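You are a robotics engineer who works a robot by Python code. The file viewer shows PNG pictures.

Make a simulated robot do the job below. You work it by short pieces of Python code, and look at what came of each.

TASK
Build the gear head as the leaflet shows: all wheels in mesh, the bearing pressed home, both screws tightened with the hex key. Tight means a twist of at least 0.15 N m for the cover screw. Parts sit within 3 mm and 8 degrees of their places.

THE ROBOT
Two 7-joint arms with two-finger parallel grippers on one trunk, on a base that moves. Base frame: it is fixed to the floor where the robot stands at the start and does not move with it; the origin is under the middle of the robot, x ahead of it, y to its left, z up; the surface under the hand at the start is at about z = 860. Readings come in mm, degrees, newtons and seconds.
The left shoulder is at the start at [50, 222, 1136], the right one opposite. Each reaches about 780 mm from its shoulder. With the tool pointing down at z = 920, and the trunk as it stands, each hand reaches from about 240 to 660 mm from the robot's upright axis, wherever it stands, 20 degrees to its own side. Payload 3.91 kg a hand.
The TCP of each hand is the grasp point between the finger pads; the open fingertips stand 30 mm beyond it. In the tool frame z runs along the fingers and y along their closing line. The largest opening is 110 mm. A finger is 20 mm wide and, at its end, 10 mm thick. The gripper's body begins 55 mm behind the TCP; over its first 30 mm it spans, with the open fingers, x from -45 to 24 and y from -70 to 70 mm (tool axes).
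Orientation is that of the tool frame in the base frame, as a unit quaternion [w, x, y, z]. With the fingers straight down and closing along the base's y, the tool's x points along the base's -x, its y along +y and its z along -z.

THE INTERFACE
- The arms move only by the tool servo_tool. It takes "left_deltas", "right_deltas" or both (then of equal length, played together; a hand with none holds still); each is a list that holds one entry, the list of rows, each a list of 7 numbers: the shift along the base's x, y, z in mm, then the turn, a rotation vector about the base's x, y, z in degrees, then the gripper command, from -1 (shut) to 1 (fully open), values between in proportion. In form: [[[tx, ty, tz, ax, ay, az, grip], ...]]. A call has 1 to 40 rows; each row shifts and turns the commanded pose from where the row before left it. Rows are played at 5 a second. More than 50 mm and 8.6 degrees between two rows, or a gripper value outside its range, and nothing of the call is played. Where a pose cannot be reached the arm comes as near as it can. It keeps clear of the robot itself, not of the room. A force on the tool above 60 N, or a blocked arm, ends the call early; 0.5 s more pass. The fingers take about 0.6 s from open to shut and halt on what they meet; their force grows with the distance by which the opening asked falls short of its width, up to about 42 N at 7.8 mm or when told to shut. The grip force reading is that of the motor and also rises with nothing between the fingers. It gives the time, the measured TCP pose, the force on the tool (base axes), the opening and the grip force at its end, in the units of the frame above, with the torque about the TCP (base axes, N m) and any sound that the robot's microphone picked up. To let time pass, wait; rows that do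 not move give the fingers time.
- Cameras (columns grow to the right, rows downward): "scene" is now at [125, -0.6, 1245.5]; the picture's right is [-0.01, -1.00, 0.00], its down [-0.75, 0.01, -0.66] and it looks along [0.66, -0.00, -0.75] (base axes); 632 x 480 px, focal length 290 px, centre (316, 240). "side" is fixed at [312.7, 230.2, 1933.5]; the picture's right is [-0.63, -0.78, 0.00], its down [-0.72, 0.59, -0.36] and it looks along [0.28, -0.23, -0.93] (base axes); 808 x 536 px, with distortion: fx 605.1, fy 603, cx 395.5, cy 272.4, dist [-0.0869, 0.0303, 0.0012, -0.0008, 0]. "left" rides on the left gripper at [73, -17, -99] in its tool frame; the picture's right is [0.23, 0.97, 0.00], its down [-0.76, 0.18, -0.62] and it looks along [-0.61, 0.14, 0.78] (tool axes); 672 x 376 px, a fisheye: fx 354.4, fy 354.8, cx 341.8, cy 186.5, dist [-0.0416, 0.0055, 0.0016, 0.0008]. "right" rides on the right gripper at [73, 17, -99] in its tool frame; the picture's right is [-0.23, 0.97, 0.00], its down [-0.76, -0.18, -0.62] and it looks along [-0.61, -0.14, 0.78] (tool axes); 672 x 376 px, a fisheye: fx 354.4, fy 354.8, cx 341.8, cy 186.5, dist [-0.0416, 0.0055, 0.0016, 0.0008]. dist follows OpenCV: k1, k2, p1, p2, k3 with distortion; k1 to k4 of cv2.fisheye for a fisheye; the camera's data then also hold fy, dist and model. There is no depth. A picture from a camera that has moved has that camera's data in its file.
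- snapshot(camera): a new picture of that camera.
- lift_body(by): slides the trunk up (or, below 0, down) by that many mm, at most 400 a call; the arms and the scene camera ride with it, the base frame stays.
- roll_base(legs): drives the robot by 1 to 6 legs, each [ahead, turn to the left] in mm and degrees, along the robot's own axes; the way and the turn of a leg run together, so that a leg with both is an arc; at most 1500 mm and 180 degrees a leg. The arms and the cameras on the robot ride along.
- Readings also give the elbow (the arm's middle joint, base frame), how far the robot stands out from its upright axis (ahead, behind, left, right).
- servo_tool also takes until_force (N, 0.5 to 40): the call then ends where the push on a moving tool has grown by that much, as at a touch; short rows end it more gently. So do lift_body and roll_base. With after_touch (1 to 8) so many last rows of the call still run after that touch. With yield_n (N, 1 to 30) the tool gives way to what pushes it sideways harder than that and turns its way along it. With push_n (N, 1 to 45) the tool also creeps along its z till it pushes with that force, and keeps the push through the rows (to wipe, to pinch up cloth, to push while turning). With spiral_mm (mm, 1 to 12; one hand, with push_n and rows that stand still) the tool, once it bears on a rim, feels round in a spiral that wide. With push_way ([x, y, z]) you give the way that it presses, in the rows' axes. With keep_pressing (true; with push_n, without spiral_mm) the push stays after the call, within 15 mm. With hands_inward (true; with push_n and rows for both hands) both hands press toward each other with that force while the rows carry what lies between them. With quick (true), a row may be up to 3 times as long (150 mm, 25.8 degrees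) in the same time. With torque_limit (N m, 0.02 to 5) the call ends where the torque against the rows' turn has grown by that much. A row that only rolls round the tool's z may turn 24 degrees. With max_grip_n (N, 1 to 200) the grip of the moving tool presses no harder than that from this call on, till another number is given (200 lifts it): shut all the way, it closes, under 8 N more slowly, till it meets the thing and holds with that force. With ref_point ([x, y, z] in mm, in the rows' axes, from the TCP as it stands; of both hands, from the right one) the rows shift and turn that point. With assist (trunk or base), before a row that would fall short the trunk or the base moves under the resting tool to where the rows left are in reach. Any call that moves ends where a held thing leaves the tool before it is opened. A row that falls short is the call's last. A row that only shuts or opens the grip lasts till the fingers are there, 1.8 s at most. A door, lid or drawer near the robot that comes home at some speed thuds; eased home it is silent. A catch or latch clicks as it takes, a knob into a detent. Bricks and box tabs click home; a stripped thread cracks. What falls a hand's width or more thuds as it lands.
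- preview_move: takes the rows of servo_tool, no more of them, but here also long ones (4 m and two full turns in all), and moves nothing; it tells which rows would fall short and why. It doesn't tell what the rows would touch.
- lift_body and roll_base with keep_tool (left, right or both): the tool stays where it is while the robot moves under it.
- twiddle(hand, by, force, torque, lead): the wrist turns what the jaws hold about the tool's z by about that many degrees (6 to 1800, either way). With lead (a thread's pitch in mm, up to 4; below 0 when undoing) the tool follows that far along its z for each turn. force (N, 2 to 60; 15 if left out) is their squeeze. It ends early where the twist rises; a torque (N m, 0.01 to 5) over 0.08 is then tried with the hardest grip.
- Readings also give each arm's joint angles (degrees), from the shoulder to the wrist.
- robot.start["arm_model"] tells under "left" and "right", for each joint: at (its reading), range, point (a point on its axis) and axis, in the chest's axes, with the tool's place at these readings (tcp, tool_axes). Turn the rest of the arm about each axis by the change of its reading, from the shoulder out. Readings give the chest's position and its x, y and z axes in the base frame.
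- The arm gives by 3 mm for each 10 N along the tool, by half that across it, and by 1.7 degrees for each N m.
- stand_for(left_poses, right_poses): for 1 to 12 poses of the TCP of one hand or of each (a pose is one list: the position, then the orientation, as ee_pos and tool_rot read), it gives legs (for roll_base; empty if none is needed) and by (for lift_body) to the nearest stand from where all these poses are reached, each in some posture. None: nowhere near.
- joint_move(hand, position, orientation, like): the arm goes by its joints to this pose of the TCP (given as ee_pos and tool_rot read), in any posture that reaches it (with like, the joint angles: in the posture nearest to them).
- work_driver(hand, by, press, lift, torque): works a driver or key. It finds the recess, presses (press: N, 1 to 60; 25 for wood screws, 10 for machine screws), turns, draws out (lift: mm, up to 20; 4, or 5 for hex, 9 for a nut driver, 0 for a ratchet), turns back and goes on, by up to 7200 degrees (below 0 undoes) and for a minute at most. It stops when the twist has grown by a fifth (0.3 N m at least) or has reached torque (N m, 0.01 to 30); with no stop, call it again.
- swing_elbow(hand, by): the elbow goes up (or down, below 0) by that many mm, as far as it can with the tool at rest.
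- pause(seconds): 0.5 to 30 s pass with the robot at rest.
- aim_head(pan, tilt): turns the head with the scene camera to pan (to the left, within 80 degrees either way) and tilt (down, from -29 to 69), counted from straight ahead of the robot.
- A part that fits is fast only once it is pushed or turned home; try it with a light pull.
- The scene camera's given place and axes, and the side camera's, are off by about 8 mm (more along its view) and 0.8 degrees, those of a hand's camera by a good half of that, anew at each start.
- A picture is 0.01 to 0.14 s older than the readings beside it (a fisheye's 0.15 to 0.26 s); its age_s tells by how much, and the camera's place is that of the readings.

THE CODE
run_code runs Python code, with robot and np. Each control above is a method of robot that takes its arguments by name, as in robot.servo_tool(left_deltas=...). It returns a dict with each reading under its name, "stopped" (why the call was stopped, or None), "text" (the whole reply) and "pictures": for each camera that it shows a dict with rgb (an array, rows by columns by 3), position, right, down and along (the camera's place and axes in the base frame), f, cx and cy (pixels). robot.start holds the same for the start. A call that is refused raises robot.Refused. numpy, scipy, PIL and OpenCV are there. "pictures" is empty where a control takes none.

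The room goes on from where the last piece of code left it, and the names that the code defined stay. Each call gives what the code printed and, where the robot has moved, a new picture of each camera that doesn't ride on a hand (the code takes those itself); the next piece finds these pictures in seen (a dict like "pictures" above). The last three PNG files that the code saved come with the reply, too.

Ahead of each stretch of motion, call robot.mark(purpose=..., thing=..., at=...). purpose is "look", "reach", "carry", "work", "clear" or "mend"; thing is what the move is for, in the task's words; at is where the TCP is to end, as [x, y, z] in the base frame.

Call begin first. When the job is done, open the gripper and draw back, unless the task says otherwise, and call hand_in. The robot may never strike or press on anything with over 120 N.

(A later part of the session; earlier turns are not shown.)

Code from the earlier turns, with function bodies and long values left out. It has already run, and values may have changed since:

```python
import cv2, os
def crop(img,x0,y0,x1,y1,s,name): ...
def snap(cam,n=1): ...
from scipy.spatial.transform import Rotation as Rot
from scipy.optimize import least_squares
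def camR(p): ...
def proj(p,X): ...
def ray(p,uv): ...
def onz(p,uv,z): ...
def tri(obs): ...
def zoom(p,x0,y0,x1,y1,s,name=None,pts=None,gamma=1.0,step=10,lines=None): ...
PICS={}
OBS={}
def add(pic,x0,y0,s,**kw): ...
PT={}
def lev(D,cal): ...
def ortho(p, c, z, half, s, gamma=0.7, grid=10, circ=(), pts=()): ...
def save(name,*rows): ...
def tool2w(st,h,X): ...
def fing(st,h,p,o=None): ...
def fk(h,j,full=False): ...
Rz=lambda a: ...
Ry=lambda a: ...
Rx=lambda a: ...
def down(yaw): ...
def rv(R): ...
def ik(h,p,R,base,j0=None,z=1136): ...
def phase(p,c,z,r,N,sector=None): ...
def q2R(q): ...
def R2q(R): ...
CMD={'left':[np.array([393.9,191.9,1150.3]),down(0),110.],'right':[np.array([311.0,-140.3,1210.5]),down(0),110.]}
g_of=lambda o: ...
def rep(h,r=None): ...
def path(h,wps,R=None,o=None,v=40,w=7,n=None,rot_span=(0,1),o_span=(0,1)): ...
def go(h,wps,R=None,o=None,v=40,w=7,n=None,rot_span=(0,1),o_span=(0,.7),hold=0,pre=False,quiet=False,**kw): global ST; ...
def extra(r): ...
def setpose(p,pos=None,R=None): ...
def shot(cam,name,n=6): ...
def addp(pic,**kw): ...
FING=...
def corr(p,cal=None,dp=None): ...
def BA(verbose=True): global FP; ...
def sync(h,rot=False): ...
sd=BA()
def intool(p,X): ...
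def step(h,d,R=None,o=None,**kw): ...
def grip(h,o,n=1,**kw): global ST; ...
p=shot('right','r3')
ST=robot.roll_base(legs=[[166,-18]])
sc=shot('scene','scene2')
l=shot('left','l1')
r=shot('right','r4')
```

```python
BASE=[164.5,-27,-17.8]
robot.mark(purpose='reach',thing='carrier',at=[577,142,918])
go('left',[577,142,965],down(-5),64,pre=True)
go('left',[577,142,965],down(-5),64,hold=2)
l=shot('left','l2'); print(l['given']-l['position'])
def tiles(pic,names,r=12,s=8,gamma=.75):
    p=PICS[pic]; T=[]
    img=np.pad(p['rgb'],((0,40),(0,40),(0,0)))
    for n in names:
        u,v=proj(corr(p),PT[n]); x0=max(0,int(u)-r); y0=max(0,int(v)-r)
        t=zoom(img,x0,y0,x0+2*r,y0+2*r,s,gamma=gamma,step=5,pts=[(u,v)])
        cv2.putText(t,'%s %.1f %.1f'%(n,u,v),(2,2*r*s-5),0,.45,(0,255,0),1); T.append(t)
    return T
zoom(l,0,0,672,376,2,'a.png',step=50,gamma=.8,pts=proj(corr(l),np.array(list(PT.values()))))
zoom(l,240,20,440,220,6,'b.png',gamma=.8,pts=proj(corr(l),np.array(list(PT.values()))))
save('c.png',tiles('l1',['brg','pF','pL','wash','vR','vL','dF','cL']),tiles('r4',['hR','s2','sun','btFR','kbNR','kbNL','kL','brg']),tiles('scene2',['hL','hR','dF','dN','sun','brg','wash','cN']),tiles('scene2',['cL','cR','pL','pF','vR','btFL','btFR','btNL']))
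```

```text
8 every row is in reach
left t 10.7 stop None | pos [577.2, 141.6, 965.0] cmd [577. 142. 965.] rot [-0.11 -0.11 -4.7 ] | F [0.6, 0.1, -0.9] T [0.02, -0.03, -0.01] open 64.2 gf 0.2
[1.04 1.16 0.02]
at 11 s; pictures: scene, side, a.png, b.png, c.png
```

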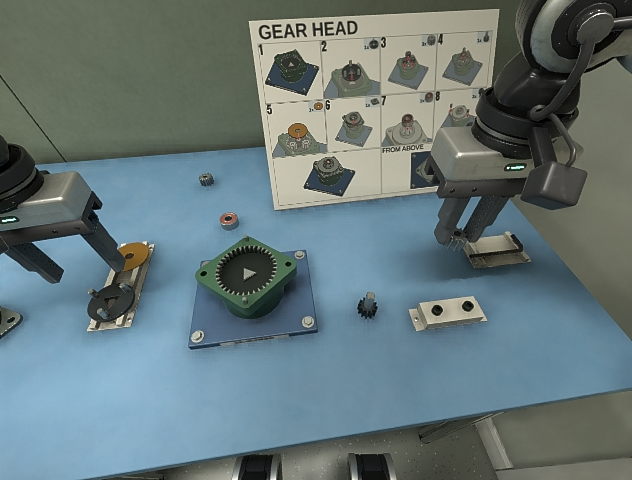

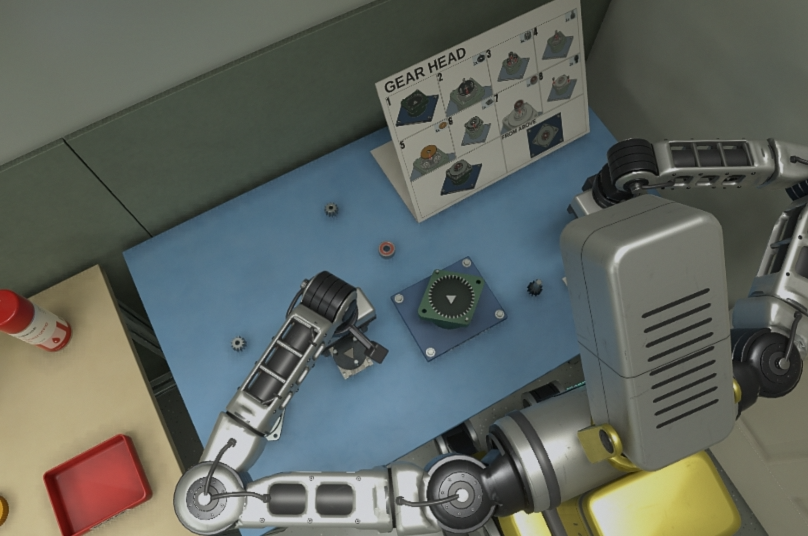

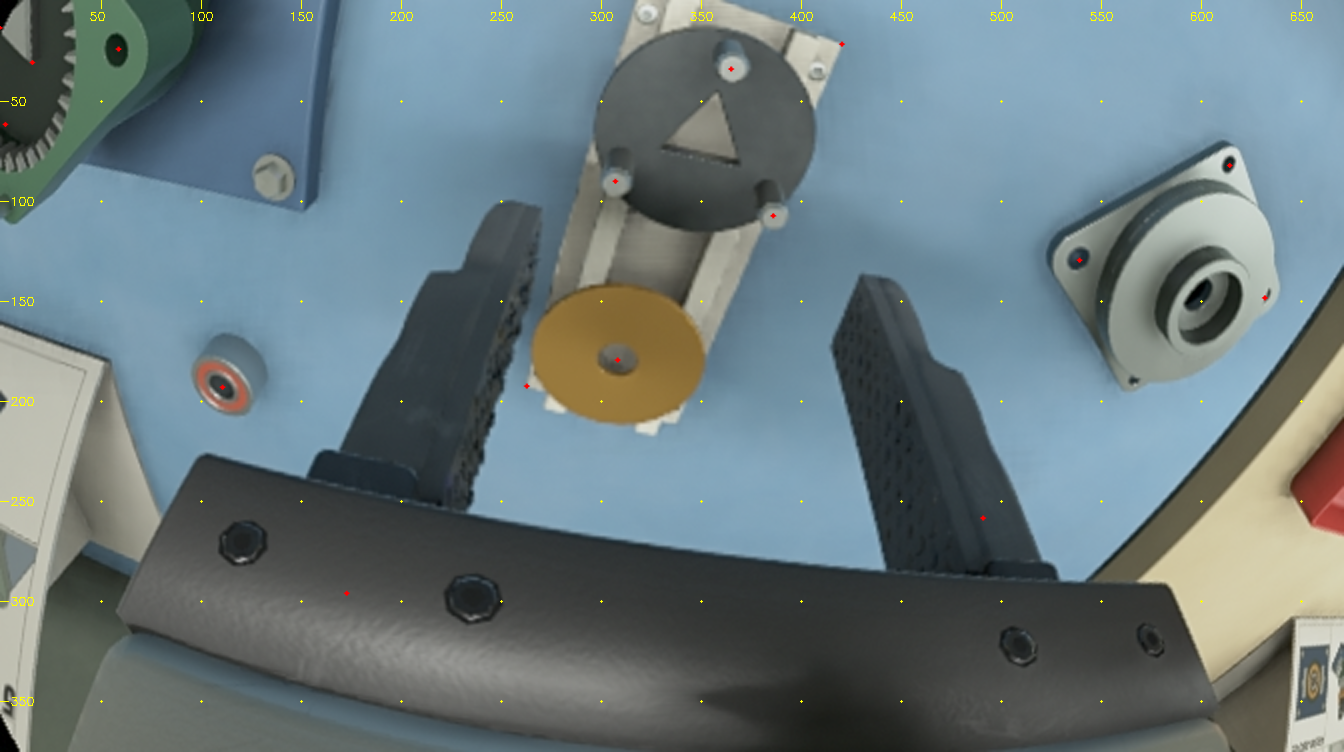

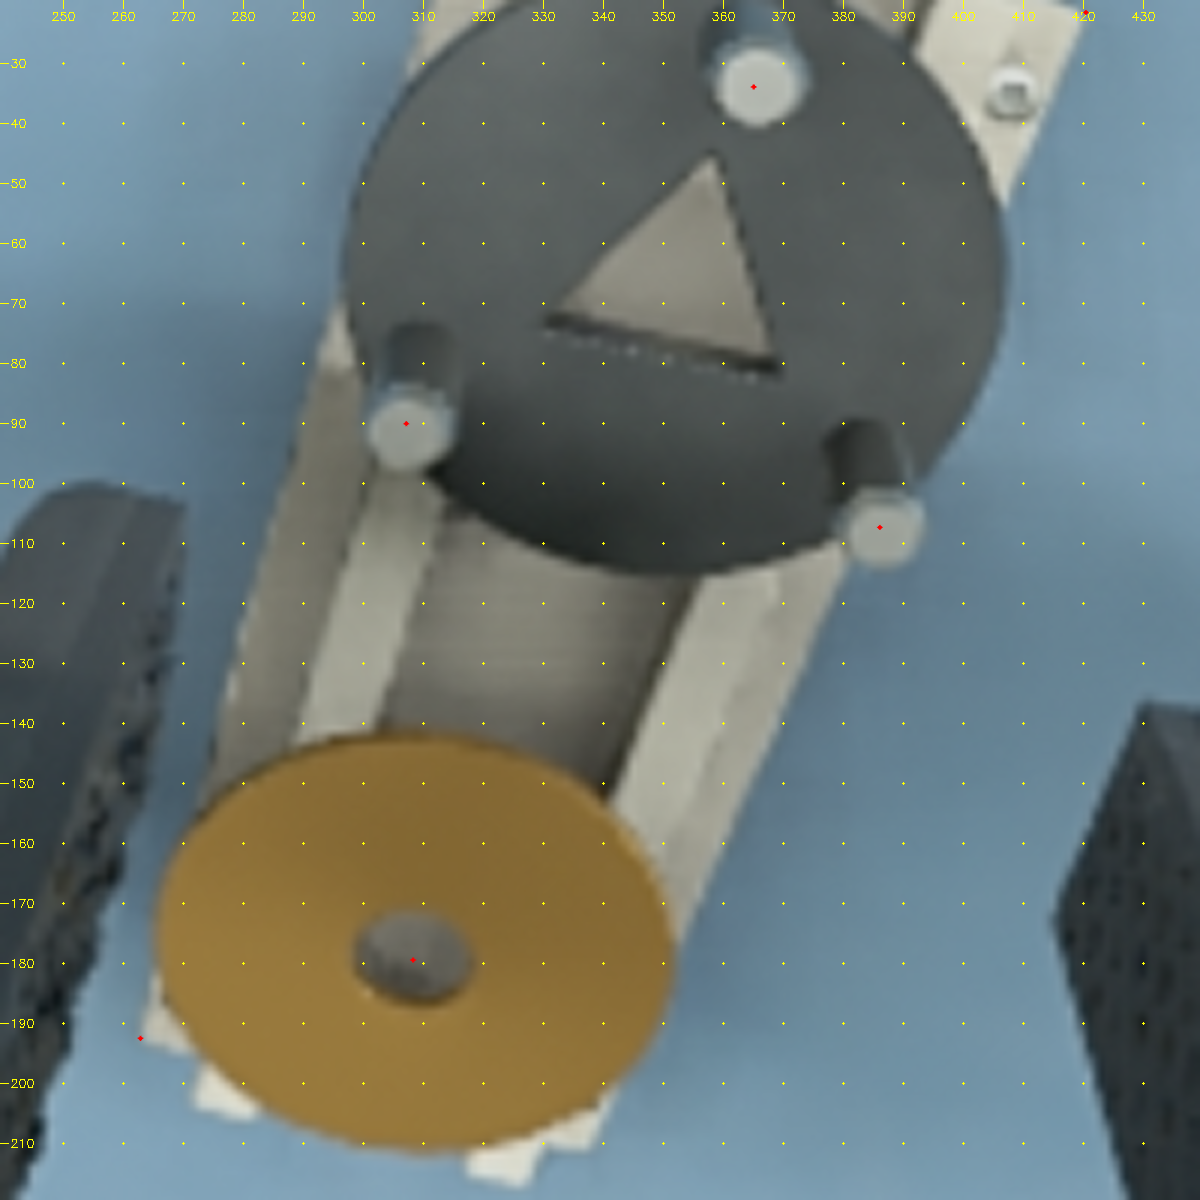

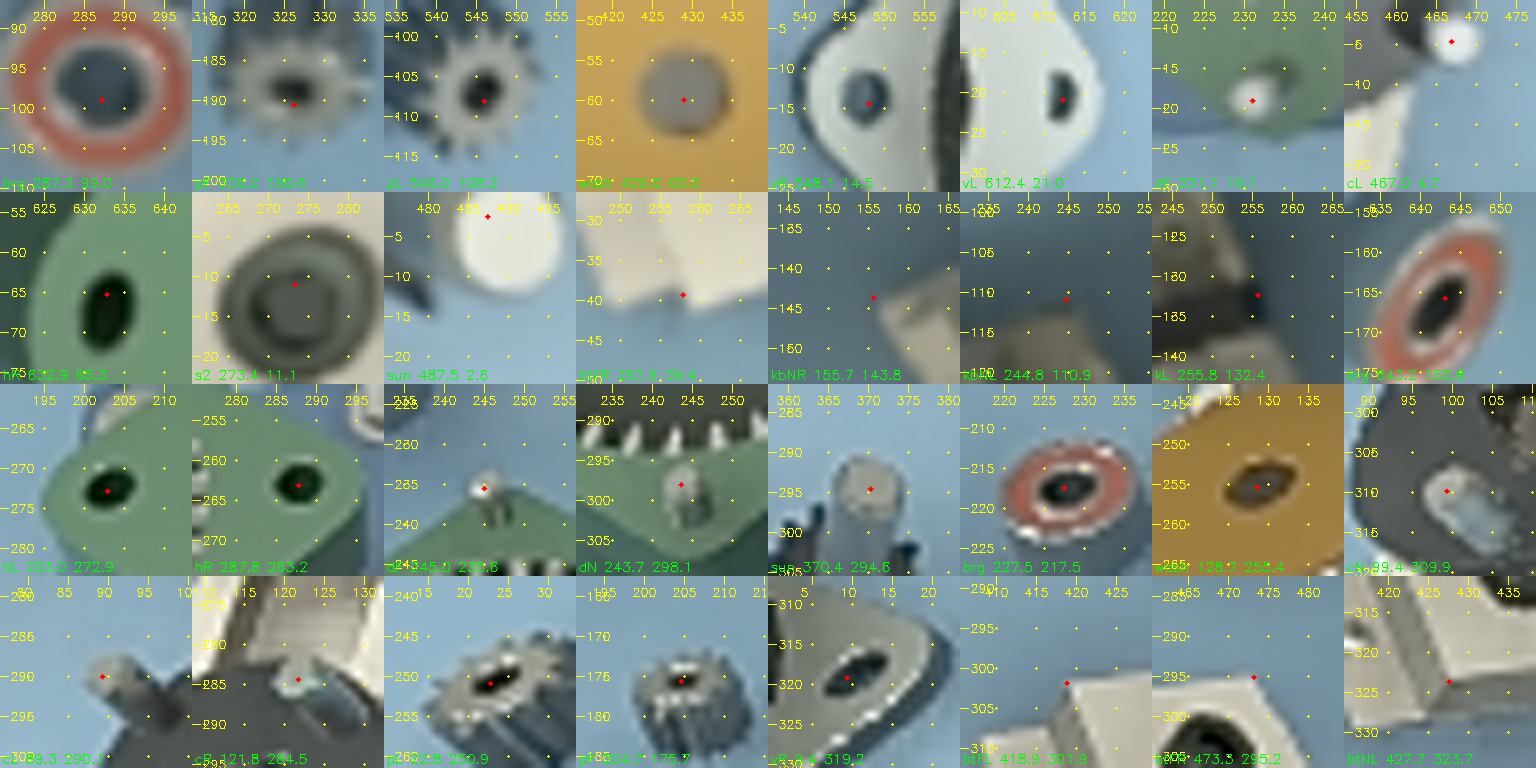

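```python
def edges(p,q,X,Xn,w=2.5,pol=0,ch=None):
    uv=proj(q,X); n=proj(q,Xn)-uv   # Xn: a point a little along the tangent
    n=np.stack([n[:,1],-n[:,0]],-1); n/=np.linalg.norm(n,axis=1)[:,None]
    t=np.arange(-w-1,w+1.01,.25)
    P=(uv[:,None]+t[None,:,None]*n[:,None]).astype(np.float32)
    v=cv2.remap(p['rgb'].astype(np.float32),P[...,0],P[...,1],cv2.INTER_CUBIC)
    g=v[:,6:]-v[:,:-6]; tt=t[3:-3]
    m=np.linalg.norm(g,axis=2) if pol==0 else np.maximum(0,pol*(g.sum(2)/1.7 if ch is None else g@np.array(ch,float)))
    i=np.clip(m.argmax(1),1,len(tt)-2); k=np.arange(len(i))
    a,b,c=m[k,i-1],m[k,i],m[k,i+1]
    d=tt[i]+.25*np.clip(.5*(a-c)/np.minimum(a-2*b+c,-1e-6),-1,1)
    ok=(b>=a)&(b>=c)&(b>8)&(uv[:,0]>2)&(uv[:,1]>2)&(uv[:,0]<p['rgb'].shape[1]-3)&(uv[:,1]<p['rgb'].shape[0]-3)
    return uv+d[:,None]*n,n,ok*np.sqrt(np.minimum(b/30,1))
def ring(c,r,a0=0,a1=360,n=48,R=np.eye(3)):
    a=np.radians(np.linspace(a0,a1,n,endpoint=False))
    f=lambda a:np.asarray(c)+np.stack([r*np.cos(a),r*np.sin(a),0*a],-1)@R.T
    return f(a),f(a+.01)
def seg(A,B,n=12,m=.15):
    A,B=np.asarray(A,float),np.asarray(B,float); t=np.linspace(m,1-m,n)[:,None]
    return A+t*(B-A),A+(t+.01)*(B-A)
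def efit(pics,model,x0,prior=None,ws=(4,2.5,1.5),out=False):
    x=np.array(x0,float); pics=pics if isinstance(pics,list) else [pics]; Q=[corr(p) for p in pics]
    for w in ws:
        E=[[edges(p,q,c[0],c[1],w,*(c[2:])) for c in model(x,p)] for p,q in zip(pics,Q)]
        def res(y):
            r=[((proj(q,c[0])-e[0])*e[1]).sum(1)*e[2] for p,q,EE in zip(pics,Q,E) for c,e in zip(model(y,p),EE)]
            if prior is not None: r.append((y-x0)/np.array(prior)*.3)
            return np.concatenate(r)
        s=least_squares(res,x,loss='cauchy',f_scale=.4 if w<3 else 1); x=s.x
    efit.rms=float(np.median(np.abs(s.fun[s.fun!=0]))); efit.sd=.3*np.sqrt(np.diag(np.linalg.pinv(s.jac.T@s.jac)))
    return x
def show(p,model,x,s=6,m=12,gamma=.7):
    L=[proj(corr(p),c[0]) for c in model(x,p)]; A=np.vstack(L)
    im=zoom(p,A[:,0].min()-m,A[:,1].min()-m,A[:,0].max()+m,A[:,1].max()+m,s,gamma=gamma,lines=L)
    return im
def circ(p,c,r,pol=0,ws=(3,2,1.5),a=(0,360)):
    x=efit(p,lambda x,p:[ring([x[0],x[1],c[2]],x[2],*a)+(pol,)],[c[0],c[1],r],ws=ws)
    return np.array([x[0],x[1],c[2]]),x[2]
def auto(pic,n,r,pol=0):
    c,rr=circ(PICS[pic],PT[n],r,pol); uv=proj(corr(PICS[pic]),c); OBS[(pic,n)]=uv
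    print(pic,n,'d',(c-PT[n])[:2],'r %.2f rms %.2f'%(rr,efit.rms),uv)
for n,r in [('cN',3.4),('cL',3.4),('cR',3.4),('wash',28.5),('hL',4),('vR',4.5),('vN',3.3),('brg',6)]: auto('l2',n,r)
addp('l1',brg=(286.9,97.1),pF=(325.8,189.0),pL=(545.5,107.2),wash=(428.9,59.1),vR=(547.8,13.8),vL=(612.2,20.5),dF=(230.7,18.6),cL=(467.2,4.5))
addp('r4',hR=(632.8,67.5),s2=(273.4,14.3),sun=(490.2,5.3),btFR=(258.4,42),kbNR=(156.2,144.8),brg=(641.9,166.9))
addp('scene2',hL=(203.3,272.6),hR=(287.9,263),dF=(245.2,235.3),dN=(243.6,297.7),sun=(370.5,294.5),brg=(227.8,217.6),wash=(129,255),cN=(99.1,309.3),cL=(89.7,289.3),cR=(121.4,284),pL=(23.5,250.6),pF=(204.8,175.6),vR=(11.3,319),btFL=(419,302),btFR=(473.3,295.3),btNL=(427.3,323.7))
PICS['scene2']['psig']=np.array([1,1,1,.05,.05,.15])
for k in ['l1','r4']: PICS[k]['psig']=np.array([1,1,1,.15,.15,.15])
for k in ['r1','r2']: PICS[k]['psig']=np.array([.5,.5,.8,.08,.08,.08])
stl=PICS['l2']['st']
FING+=[('l2',stl,'left',(1,-1),(270.8,103)),('l2',stl,'left',(1,1),(429.7,136)),('l2',stl,'left',(-1,1),(415,172))]
def lev(D,cal):
    r=[]
    for g in [['pL','pN','pF'],['hL','hR'],['dF','dN'],['bNL','bNR','bFR'],['vL','vR','vN'],['trNL','trNR','trFR'],['tR','tF','tN'],['cN','cL','cR'],['btFL','btFR','btNL','btNR']]:
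        z=np.array([D[k][2] for k in g]); r+=list((z-z.mean())/.2)
    return np.array(r)
EXTRA=[lev]
sd=BA()
for n in ['pL','pF','sun','hL','hR','dF','dN','cN','cL','cR','trNL','wash','brg','vR','tR']: print(n,PT[n],sd[n])
```

```text
l2 cN d [-0.02  0.42] r 3.15 rms 0.16 [365.99  34.1 ]
l2 cL d [-0.14  0.09] r 3.74 rms 0.17 [386.38 107.18]
l2 cR d [1.02 0.28] r 3.28 rms 0.19 [307.57  91.99]
l2 wash d [ 0.33 -0.13] r 28.68 rms 0.27 [308.12 179.87]
l2 hL d [ 0.23 -0.84] r 4.18 rms 0.06 [57.69 24.68]
l2 vR d [-0.5  -0.75] r 4.57 rms 0.07 [538.74 128.77]
l2 vN d [-0.2  -0.72] r 3.39 rms 0.13 [613.9  81.7]
l2 brg d [-0.08 -0.27] r 6.28 rms 0.18 [110.51 192.97]
side0 rms 0.19 None []
left0 rms 0.27 [ 0.01  0.28  0.22 -0.05  0.01  0.06] []
right0 rms 0.23 [-0.01  0.04 -0.15  0.03  0.02 -0.02] []
scene0 rms 0.23 None []
r1 rms 0.23 [-0.14  0.44  1.97 -0.03 -0.01 -0.02] []
r2 rms 0.21 [ 0.19  0.03 -1.01  0.01  0.01  0.06] []
l2 rms 0.16 [ 0.05  0.02 -0.2   0.07  0.01 -0.04] []
l1 rms 0.19 [-0.27  0.07  0.16 -0.02 -0.17  0.11] []
r4 rms 0.31 [-1.5  -0.22 -0.32  0.07 -0.02  0.1 ] []
scene2 rms 0.20 [-0.17 -0.17  0.11  0.02  0.    0.09] []
fing [[-0.1  0.1 -0.3 -0.   0.1  0.3  0.  -0.4 -0.3 -0.1  0.5 -1.4 -0.5 -0.7  0.5 -0.8 -0.5  0.2 -0.3]
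 [-0.  -0.3 -0.2 -0.3 -0.3 -1.1 -0.2  0.4  0.4  0.6  0.3 -0.   0.5  0.4 -0.3  0.4  0.1  0.2  0.5]]
FP [ 9.58  0.79 29.99]
scene [ 6.69 -0.16  3.33 -0.67 -0.25  0.01] [0.53 0.72 0.65 0.08 0.07 0.06]
side [-4.43 -0.32  5.63  0.02 -0.33 -0.07] [2.52 3.04 1.42 0.16 0.13 0.08]
left [-1.95 -2.56  4.68 -0.19  0.06  0.26] [0.3  0.52 0.72 0.11 0.1  0.07]
right [-1.26  4.2  -4.71 -0.01  0.32 -0.36] [0.27 0.54 0.75 0.11 0.08 0.07]
pL [707.54 289.14 877.05] [0.94 0.72 1.06]
pF [818.27  -3.94 877.06] [1.13 0.64 1.08]
sun [ 448.07 -199.27  903.38] [0.55 0.38 1.02]
hL [531.17   2.63 930.43] [0.49 0.37 0.91]
hR [ 511.87 -105.39  930.39] [0.54 0.36 0.92]
dF [570.36 -59.65 939.34] [0.6  0.38 0.97]
dN [472.6  -42.49 939.44] [0.54 0.35 0.97]
cN [542.52 145.72 893.97] [0.52 0.38 0.97]
cL [579.49 162.91 894.02] [0.59 0.41 0.97]
cR [576.47 121.93 893.87] [0.58 0.38 0.97]
trNL [536.46 177.94 861.89] [0.67 0.51 1.04]
wash [647.41 127.25 874.4 ] [0.78 0.45 1.12]
brg [682.66 -34.22 875.28] [0.77 0.5  1.09]
vR [586.16 279.03 865.74] [0.7  0.59 1.03]
tR [520.43 -62.64 918.88] [0.63 0.42 1.  ]
at 11 s; pictures: none, as the robot has not moved
```

```python
pol2=lambda r,a:np.array([r*np.cos(np.radians(a)),r*np.sin(np.radians(a)),0])
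def trimodel(c,r,a,R=np.eye(3),pol=0):
    V=[np.asarray(c)+R@pol2(r,a+120*k) for k in range(3)]
    return [seg(V[k],V[(k+1)%3])+(pol,) for k in range(3)]
C=(PT['cL']+PT['cN']+PT['cR'])/3; H=(PT['hL']+PT['hR'])/2
def carm(x,p):
    cx,cy,a,zd,rd,rt,zb=x
    return [ring([cx,cy,zd],rd,-50,50),ring([cx,cy,zb],rd,110,250)]+trimodel([cx,cy,zd],rt,a)[::2]+trimodel([cx,cy,zb],rt,a)[1:2]+[ring(np.array([cx,cy,C[2]])+pol2(24,a+120*k),3.2,-100,100,16) for k in range(3)]
x=efit([PICS[k] for k in ['l2','left0']],carm,[C[0],C[1],175.5,876,30,12.3,873]); print(x,efit.rms,efit.sd); XC=x
def stub(x,p): return trimodel(x[:3],x[3],x[4],pol=1)
for pl in (1,-1):
    def stub(x,p): return trimodel(x[:3],x[3],x[4],pol=pl)
    y=efit([PICS[k] for k in ['side0','right0','left0','scene0','scene2']],stub,[H[0],H[1],919,11.7,19.8],ws=(2,1.5,1.2)); print(pl,y,efit.rms,efit.sd,H)
    if efit.sd[0]<.1: XS=y
save('a.png',[show(PICS['l2'],carm,x,7),show(PICS['left0'],carm,x,9)],[show(PICS[k],stub,XS,12,6) for k in ['side0','right0','left0','scene2']])
save('b.png',[ortho(PICS['l2'],C,XC[3],36,10)],[zoom(PICS['r2'],630,245,672,310,10,gamma=.6,lines=[proj(corr(PICS['r2']),ring([XC[0],XC[1],z],XC[4])[0]) for z in (XC[3],XC[6])]),zoom(PICS['r1'],600,195,650,255,10,gamma=.6,lines=[proj(corr(PICS['r1']),ring([XC[0],XC[1],z],XC[4])[0]) for z in (XC[3],XC[6])])])
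```

```text
[566.27 143.51 175.39 876.51  29.93  12.64 872.54] 0.21751648269064872 [0.04 0.03 0.13 0.16 0.05 0.09 0.18]
1 [521.77 -51.35 919.55  11.29  19.93] 0.1476303758059645 [0.12 0.07 0.16 0.1  0.64] [521.52 -51.38 930.41]
-1 [518.65 -52.6  917.26  10.33  21.  ] 0.2944914830503139 [0.3  0.16 0.34 0.21 1.36] [521.52 -51.38 930.41]
Traceback (most recent call last):
  File "code21", line 16, in <module>
    save('a.png',[show(PICS['l2'],carm,x,7),show(PICS['left0'],carm,x,9)],[show(PICS[k],stub,XS,12,6) for k in ['side0','right0','left0','scene2']])
                                                                                             ^^
NameError: name 'XS' is not defined
at 11 s; pictures: none, as the robot has not moved
```

```python
def stub(x,p): return trimodel(x[:3],x[3],x[4],pol=1)
XS=np.array([521.77,-51.35,919.55,11.29,19.93])
save('a.png',[show(PICS['l2'],carm,XC,7),show(PICS['left0'],carm,XC,9)],[show(PICS[k],stub,XS,12,6) for k in ['side0','right0','left0','scene2']])
save('b.png',[ortho(PICS['l2'],C,XC[3],36,10)],[zoom(PICS['r2'],630,245,672,310,10,gamma=.6,lines=[proj(corr(PICS['r2']),ring([XC[0],XC[1],z],XC[4])[0]) for z in (XC[3],XC[6])]),zoom(PICS['r1'],600,195,650,255,10,gamma=.6,lines=[proj(corr(PICS['r1']),ring([XC[0],XC[1],z],XC[4])[0]) for z in (XC[3],XC[6])])])
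```

```text
at 11 s; pictures: a.png, b.png
```

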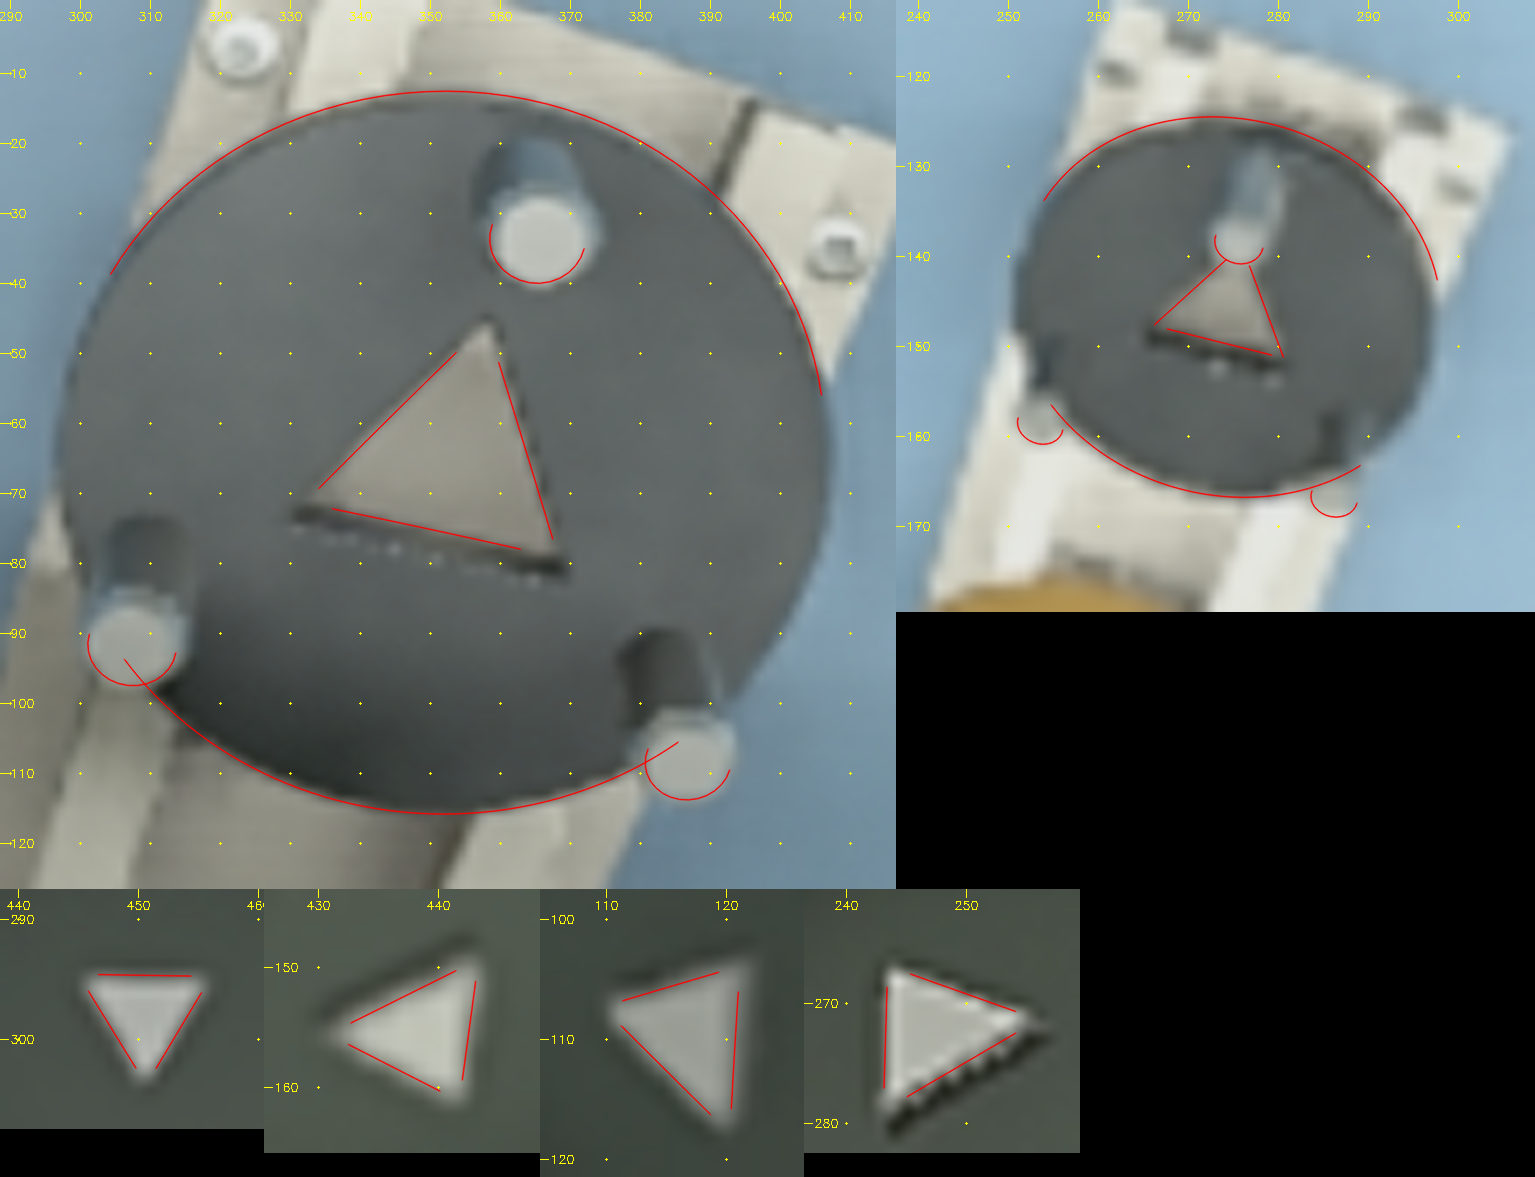

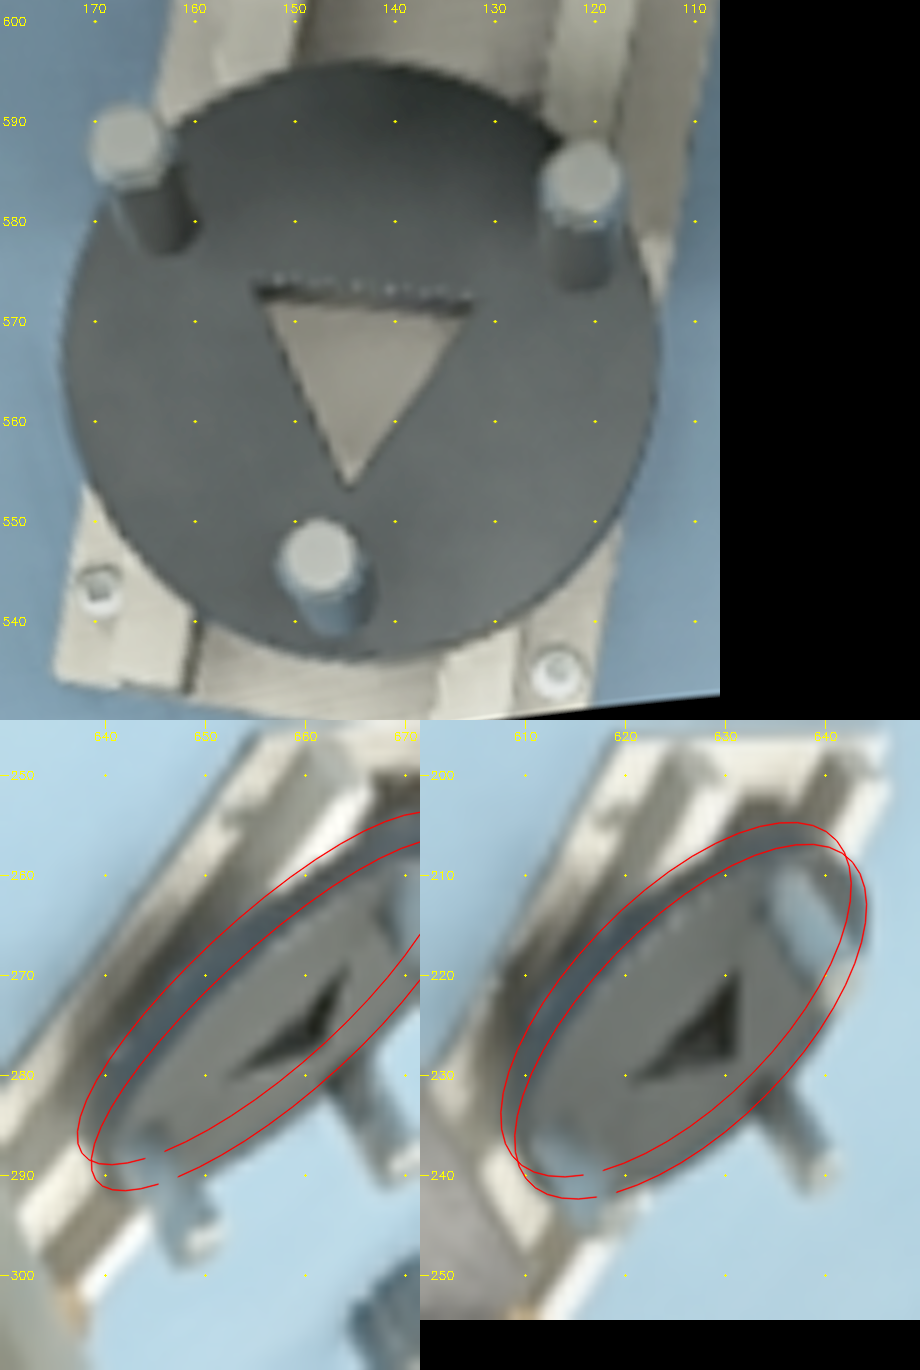

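```python
sync('left',True)
go('left',[578.2,142.55,917.7],down(-4.6),60,v=18,hold=2)
l=shot('left','l3')
def carpose(x,p):
    R=Rz(x[3]); R=Rot.from_rotvec(np.radians([x[4],x[5],0])).as_matrix()@R; c=np.array(x[:3]); b=c-4*R[:,2]
    # c: middle of the disc's top; local +x points away from the near pin
    return [ring(c,29.93,-42,42,R=R),ring(b,29.93,100,260,R=R)]+trimodel(c,12.64,180,R)[::2]+trimodel(b,12.64,180,R)[1:2]+[ring(c+R@(pol2(24,180+120*k)+[0,0,17.5]),3.2,-90,90,16,R=R) for k in range(3)]
x=efit(l,carpose,[566.27,143.51,876.5,-4.6,0,0],prior=[5,5,5,5,.01,.01]); print(x,efit.rms,efit.sd,intool(l,x[:3]))
save('a.png',show(l,carpose,x,6,30))
```

```text
left t 12.0 stop None | pos [578.5, 141.4, 919.4] cmd [578.2  142.55 917.7 ] rot [ 0.   -0.11 -4.7 ] | F [0.1, -0.1, 0.6] T [0.01, -0.01, -0.02] open 61.4 gf 0.1
[566.81 142.44 877.1   -5.72   0.     0.  ] 0.22812706499259033 [0.05 0.03 0.1  0.12 0.01 0.01] [11.82  0.08 42.27]
at 12 s; pictures: scene, side, a.png
```

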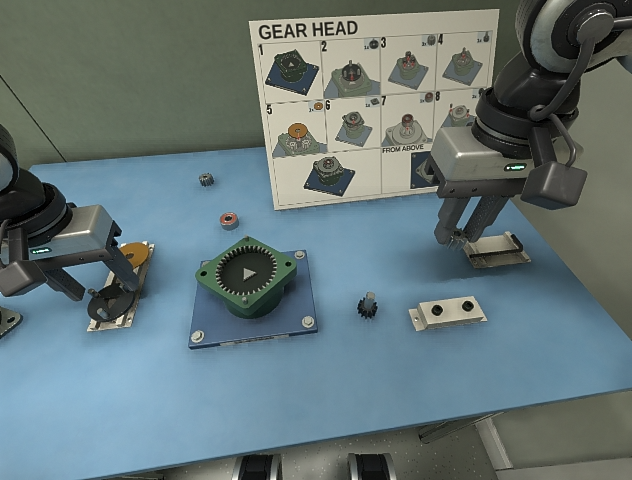

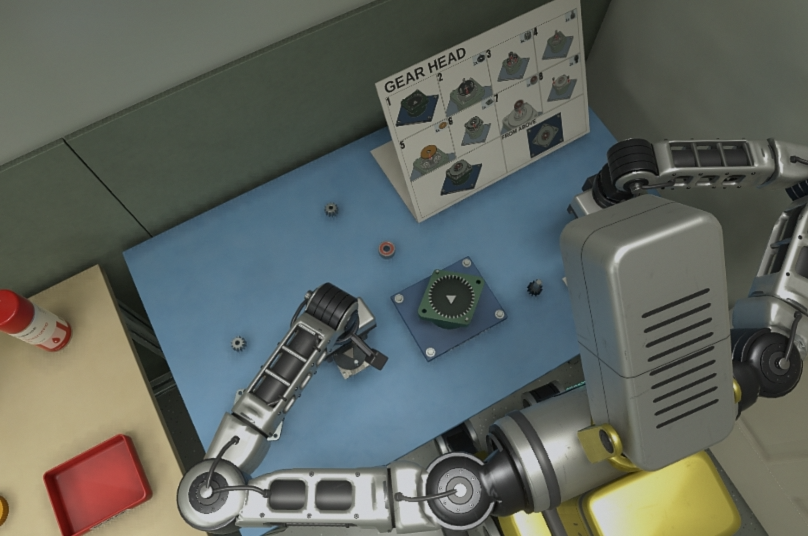

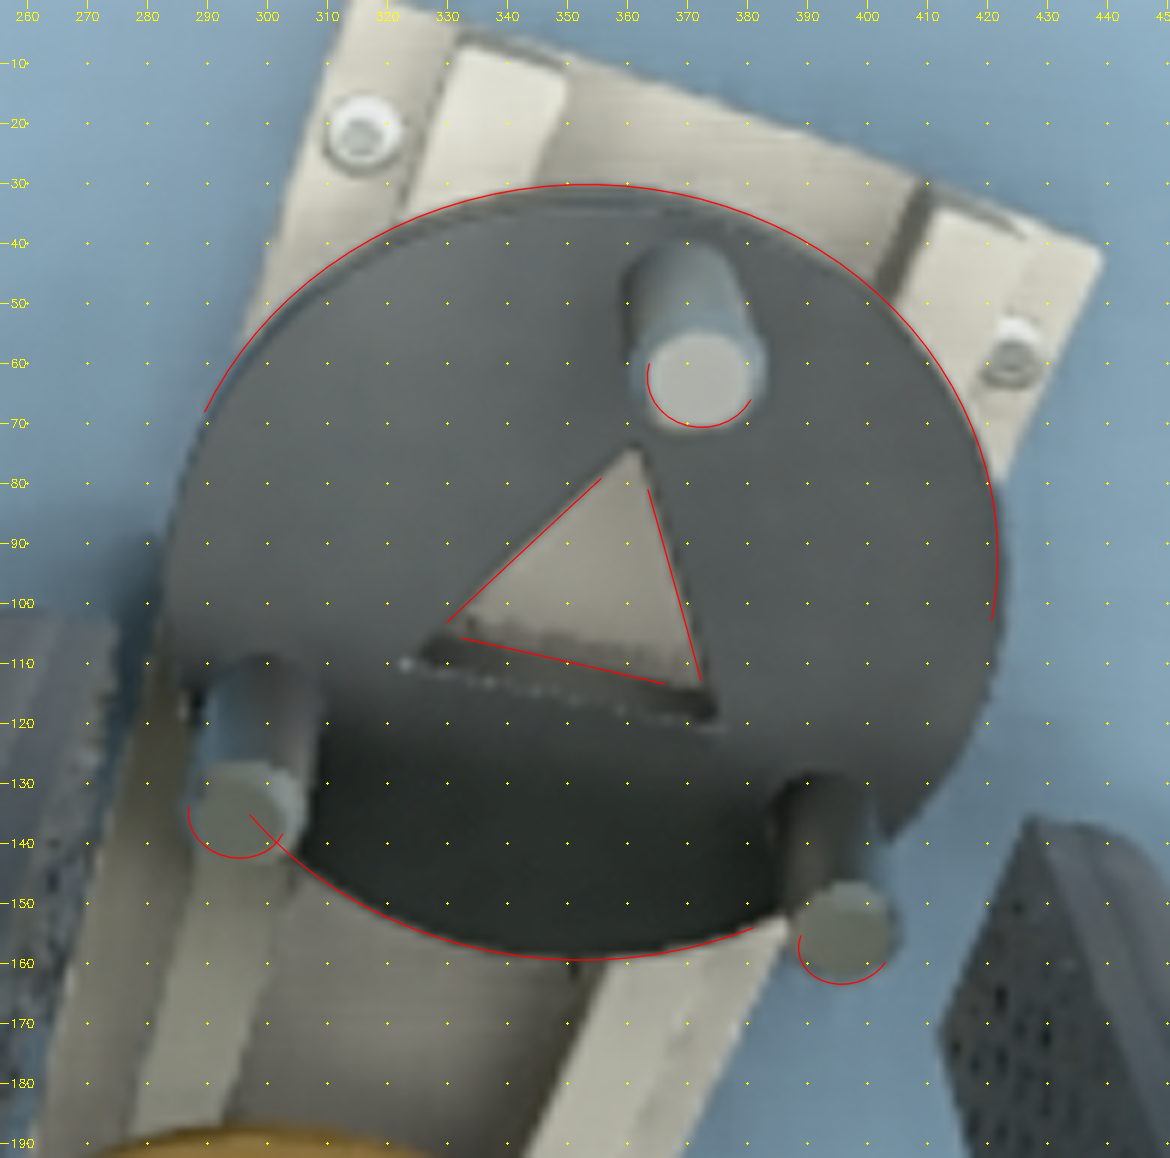

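```python
grip('left',0,2,max_grip_n=28)
l=shot('left','l4')
x=efit(l,carpose,[566.8,142.5,877,-4.6,0,0],prior=[5,5,5,5,.01,.01]); print(x,efit.rms,efit.sd,intool(l,x[:3]))
save('a.png',show(l,carpose,x,6,30))
```

```text
left t 13.0 stop None | pos [578.5, 141.3, 919.5] cmd [578.2  142.55 917.7 ] rot [-0.11 -0.11 -4.7 ] | F [-0.7, -0.4, -0.2] T [0.05, -0.01, 0.01] open 48.9 gf 24.4
['left_mean force: [-0.08, -0.09, 0.13]', 'right_mean force: [0.06, 0.07, -0.41]', "left joints allow a turn about the tool's z of: [230.0, -100.0]"]
[567.03 142.29 877.42  -5.29  -0.     0.  ] 0.26558503756631363 [0.05 0.03 0.1  0.12 0.01 0.01] [11.6   0.13 42.06]
at 13 s; pictures: scene, side, a.png
```

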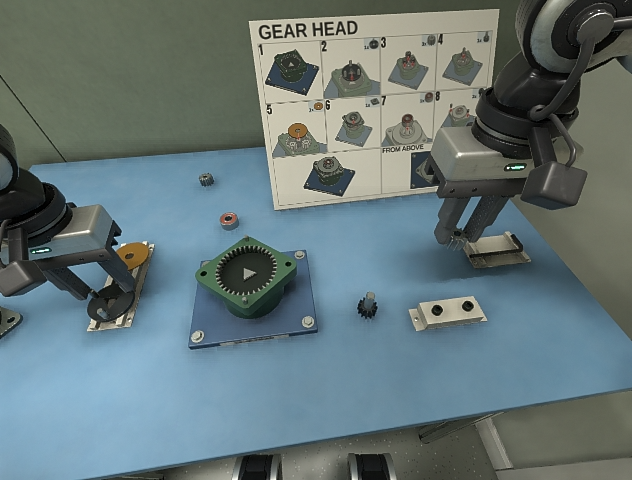

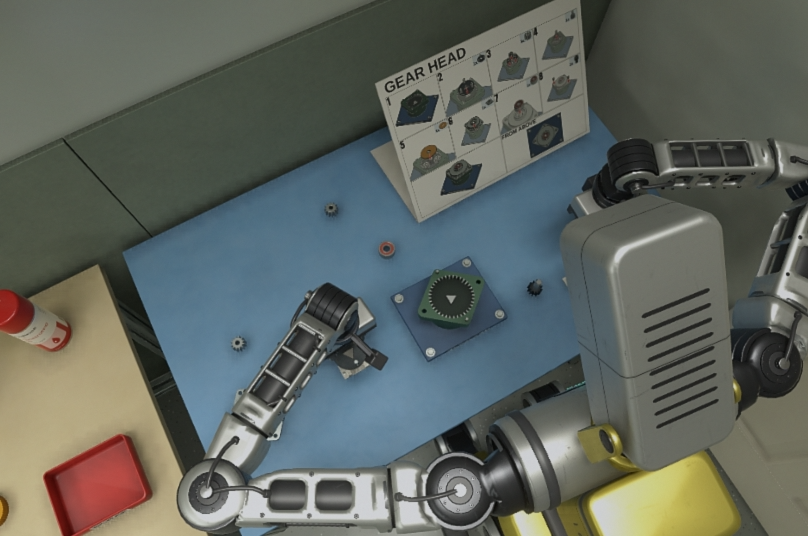

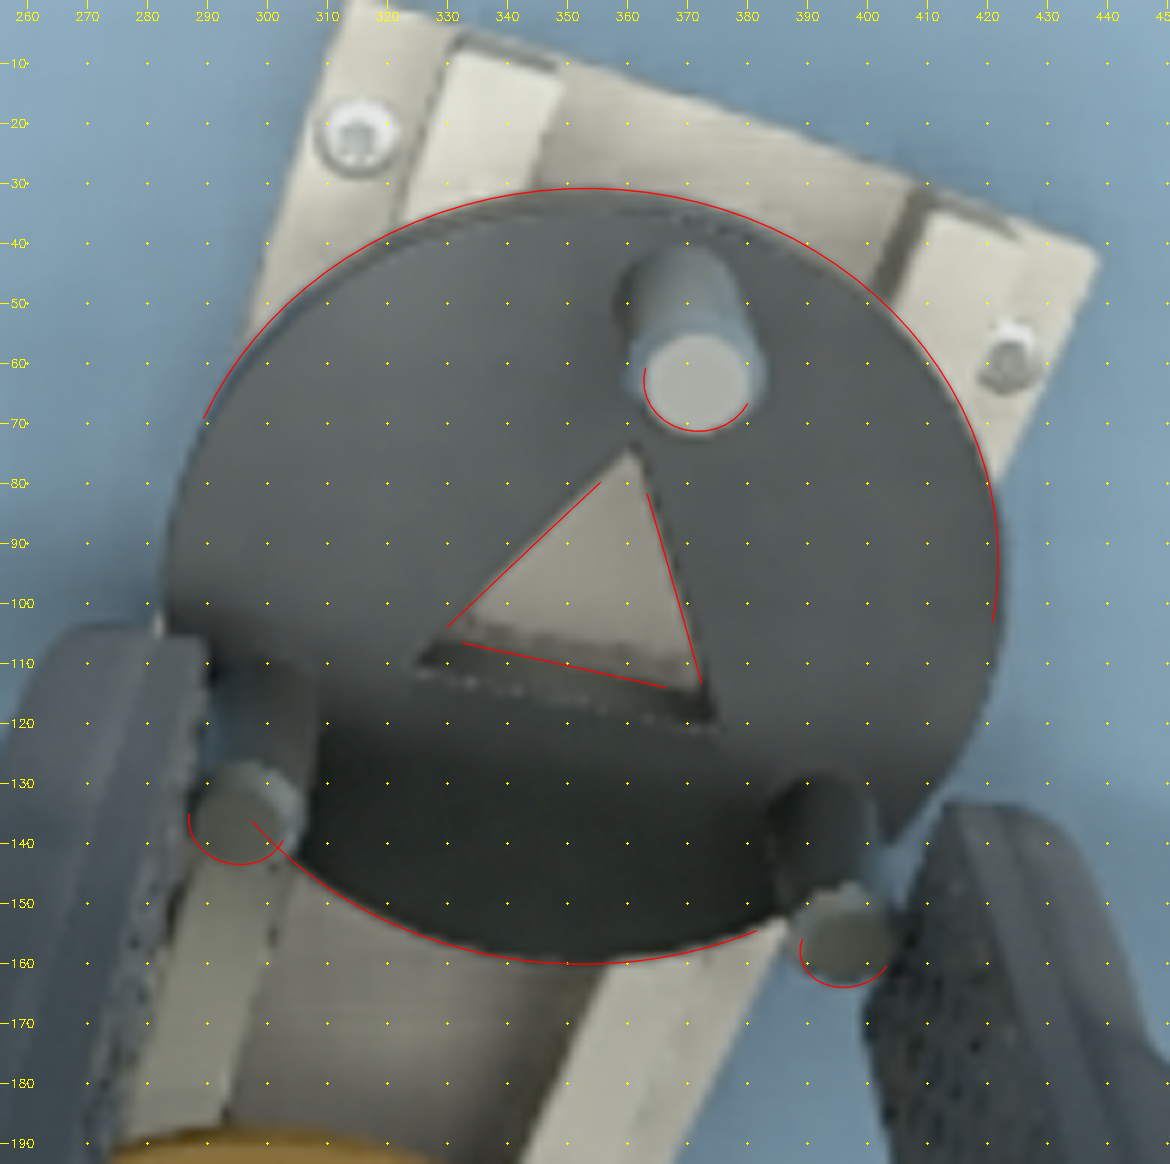

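```python
robot.mark(purpose='carry',thing='carrier',at=[530.4,-58.9,962])
sync('left')
W=[[578,141,1005],[530.4,-58.9,1015],[530.4,-58.9,982]]
go('left',W,down(-39.8),pre=True)
go('left',W,down(-39.8),v=32,hold=2)
l=shot('left','l5')
c0=l['tcp']+l['R']@[11.6,.13,42.06]
x=efit(l,carpose,[*c0,-40,0,0],prior=[5,5,5,5,.01,.01]); print(x,efit.rms,efit.sd,intool(l,x[:3]))
zoom(l,170,0,530,250,4,'a.png',gamma=.8,step=20,lines=[proj(corr(l),c[0]) for c in carpose(x,l)]+[proj(corr(l),ring(PT[k],4.2)[0]) for k in ['hL','hR']]+[proj(corr(l),ring(PT[k],2.3)[0]) for k in ['dN','dF']]+[proj(corr(l),ring(H,39)[0])])
```

```text
12 every row is in reach
left t 16.5 stop None | pos [529.1, -58.5, 978.6] cmd [530.4 -58.9 982. ] rot [  0.23   0.   -39.99] | F [-0.4, -0.4, -1.6] T [-0.01, -0.01, 0.01] open 48.9 gf 24.6
[521.83 -51.53 934.71 -40.7   -0.     0.  ] 0.37957080917096325 [0.05 0.05 0.12 0.15 0.01 0.01] [ 9.99  0.5  43.91]
at 17 s; pictures: scene, side, a.png
```

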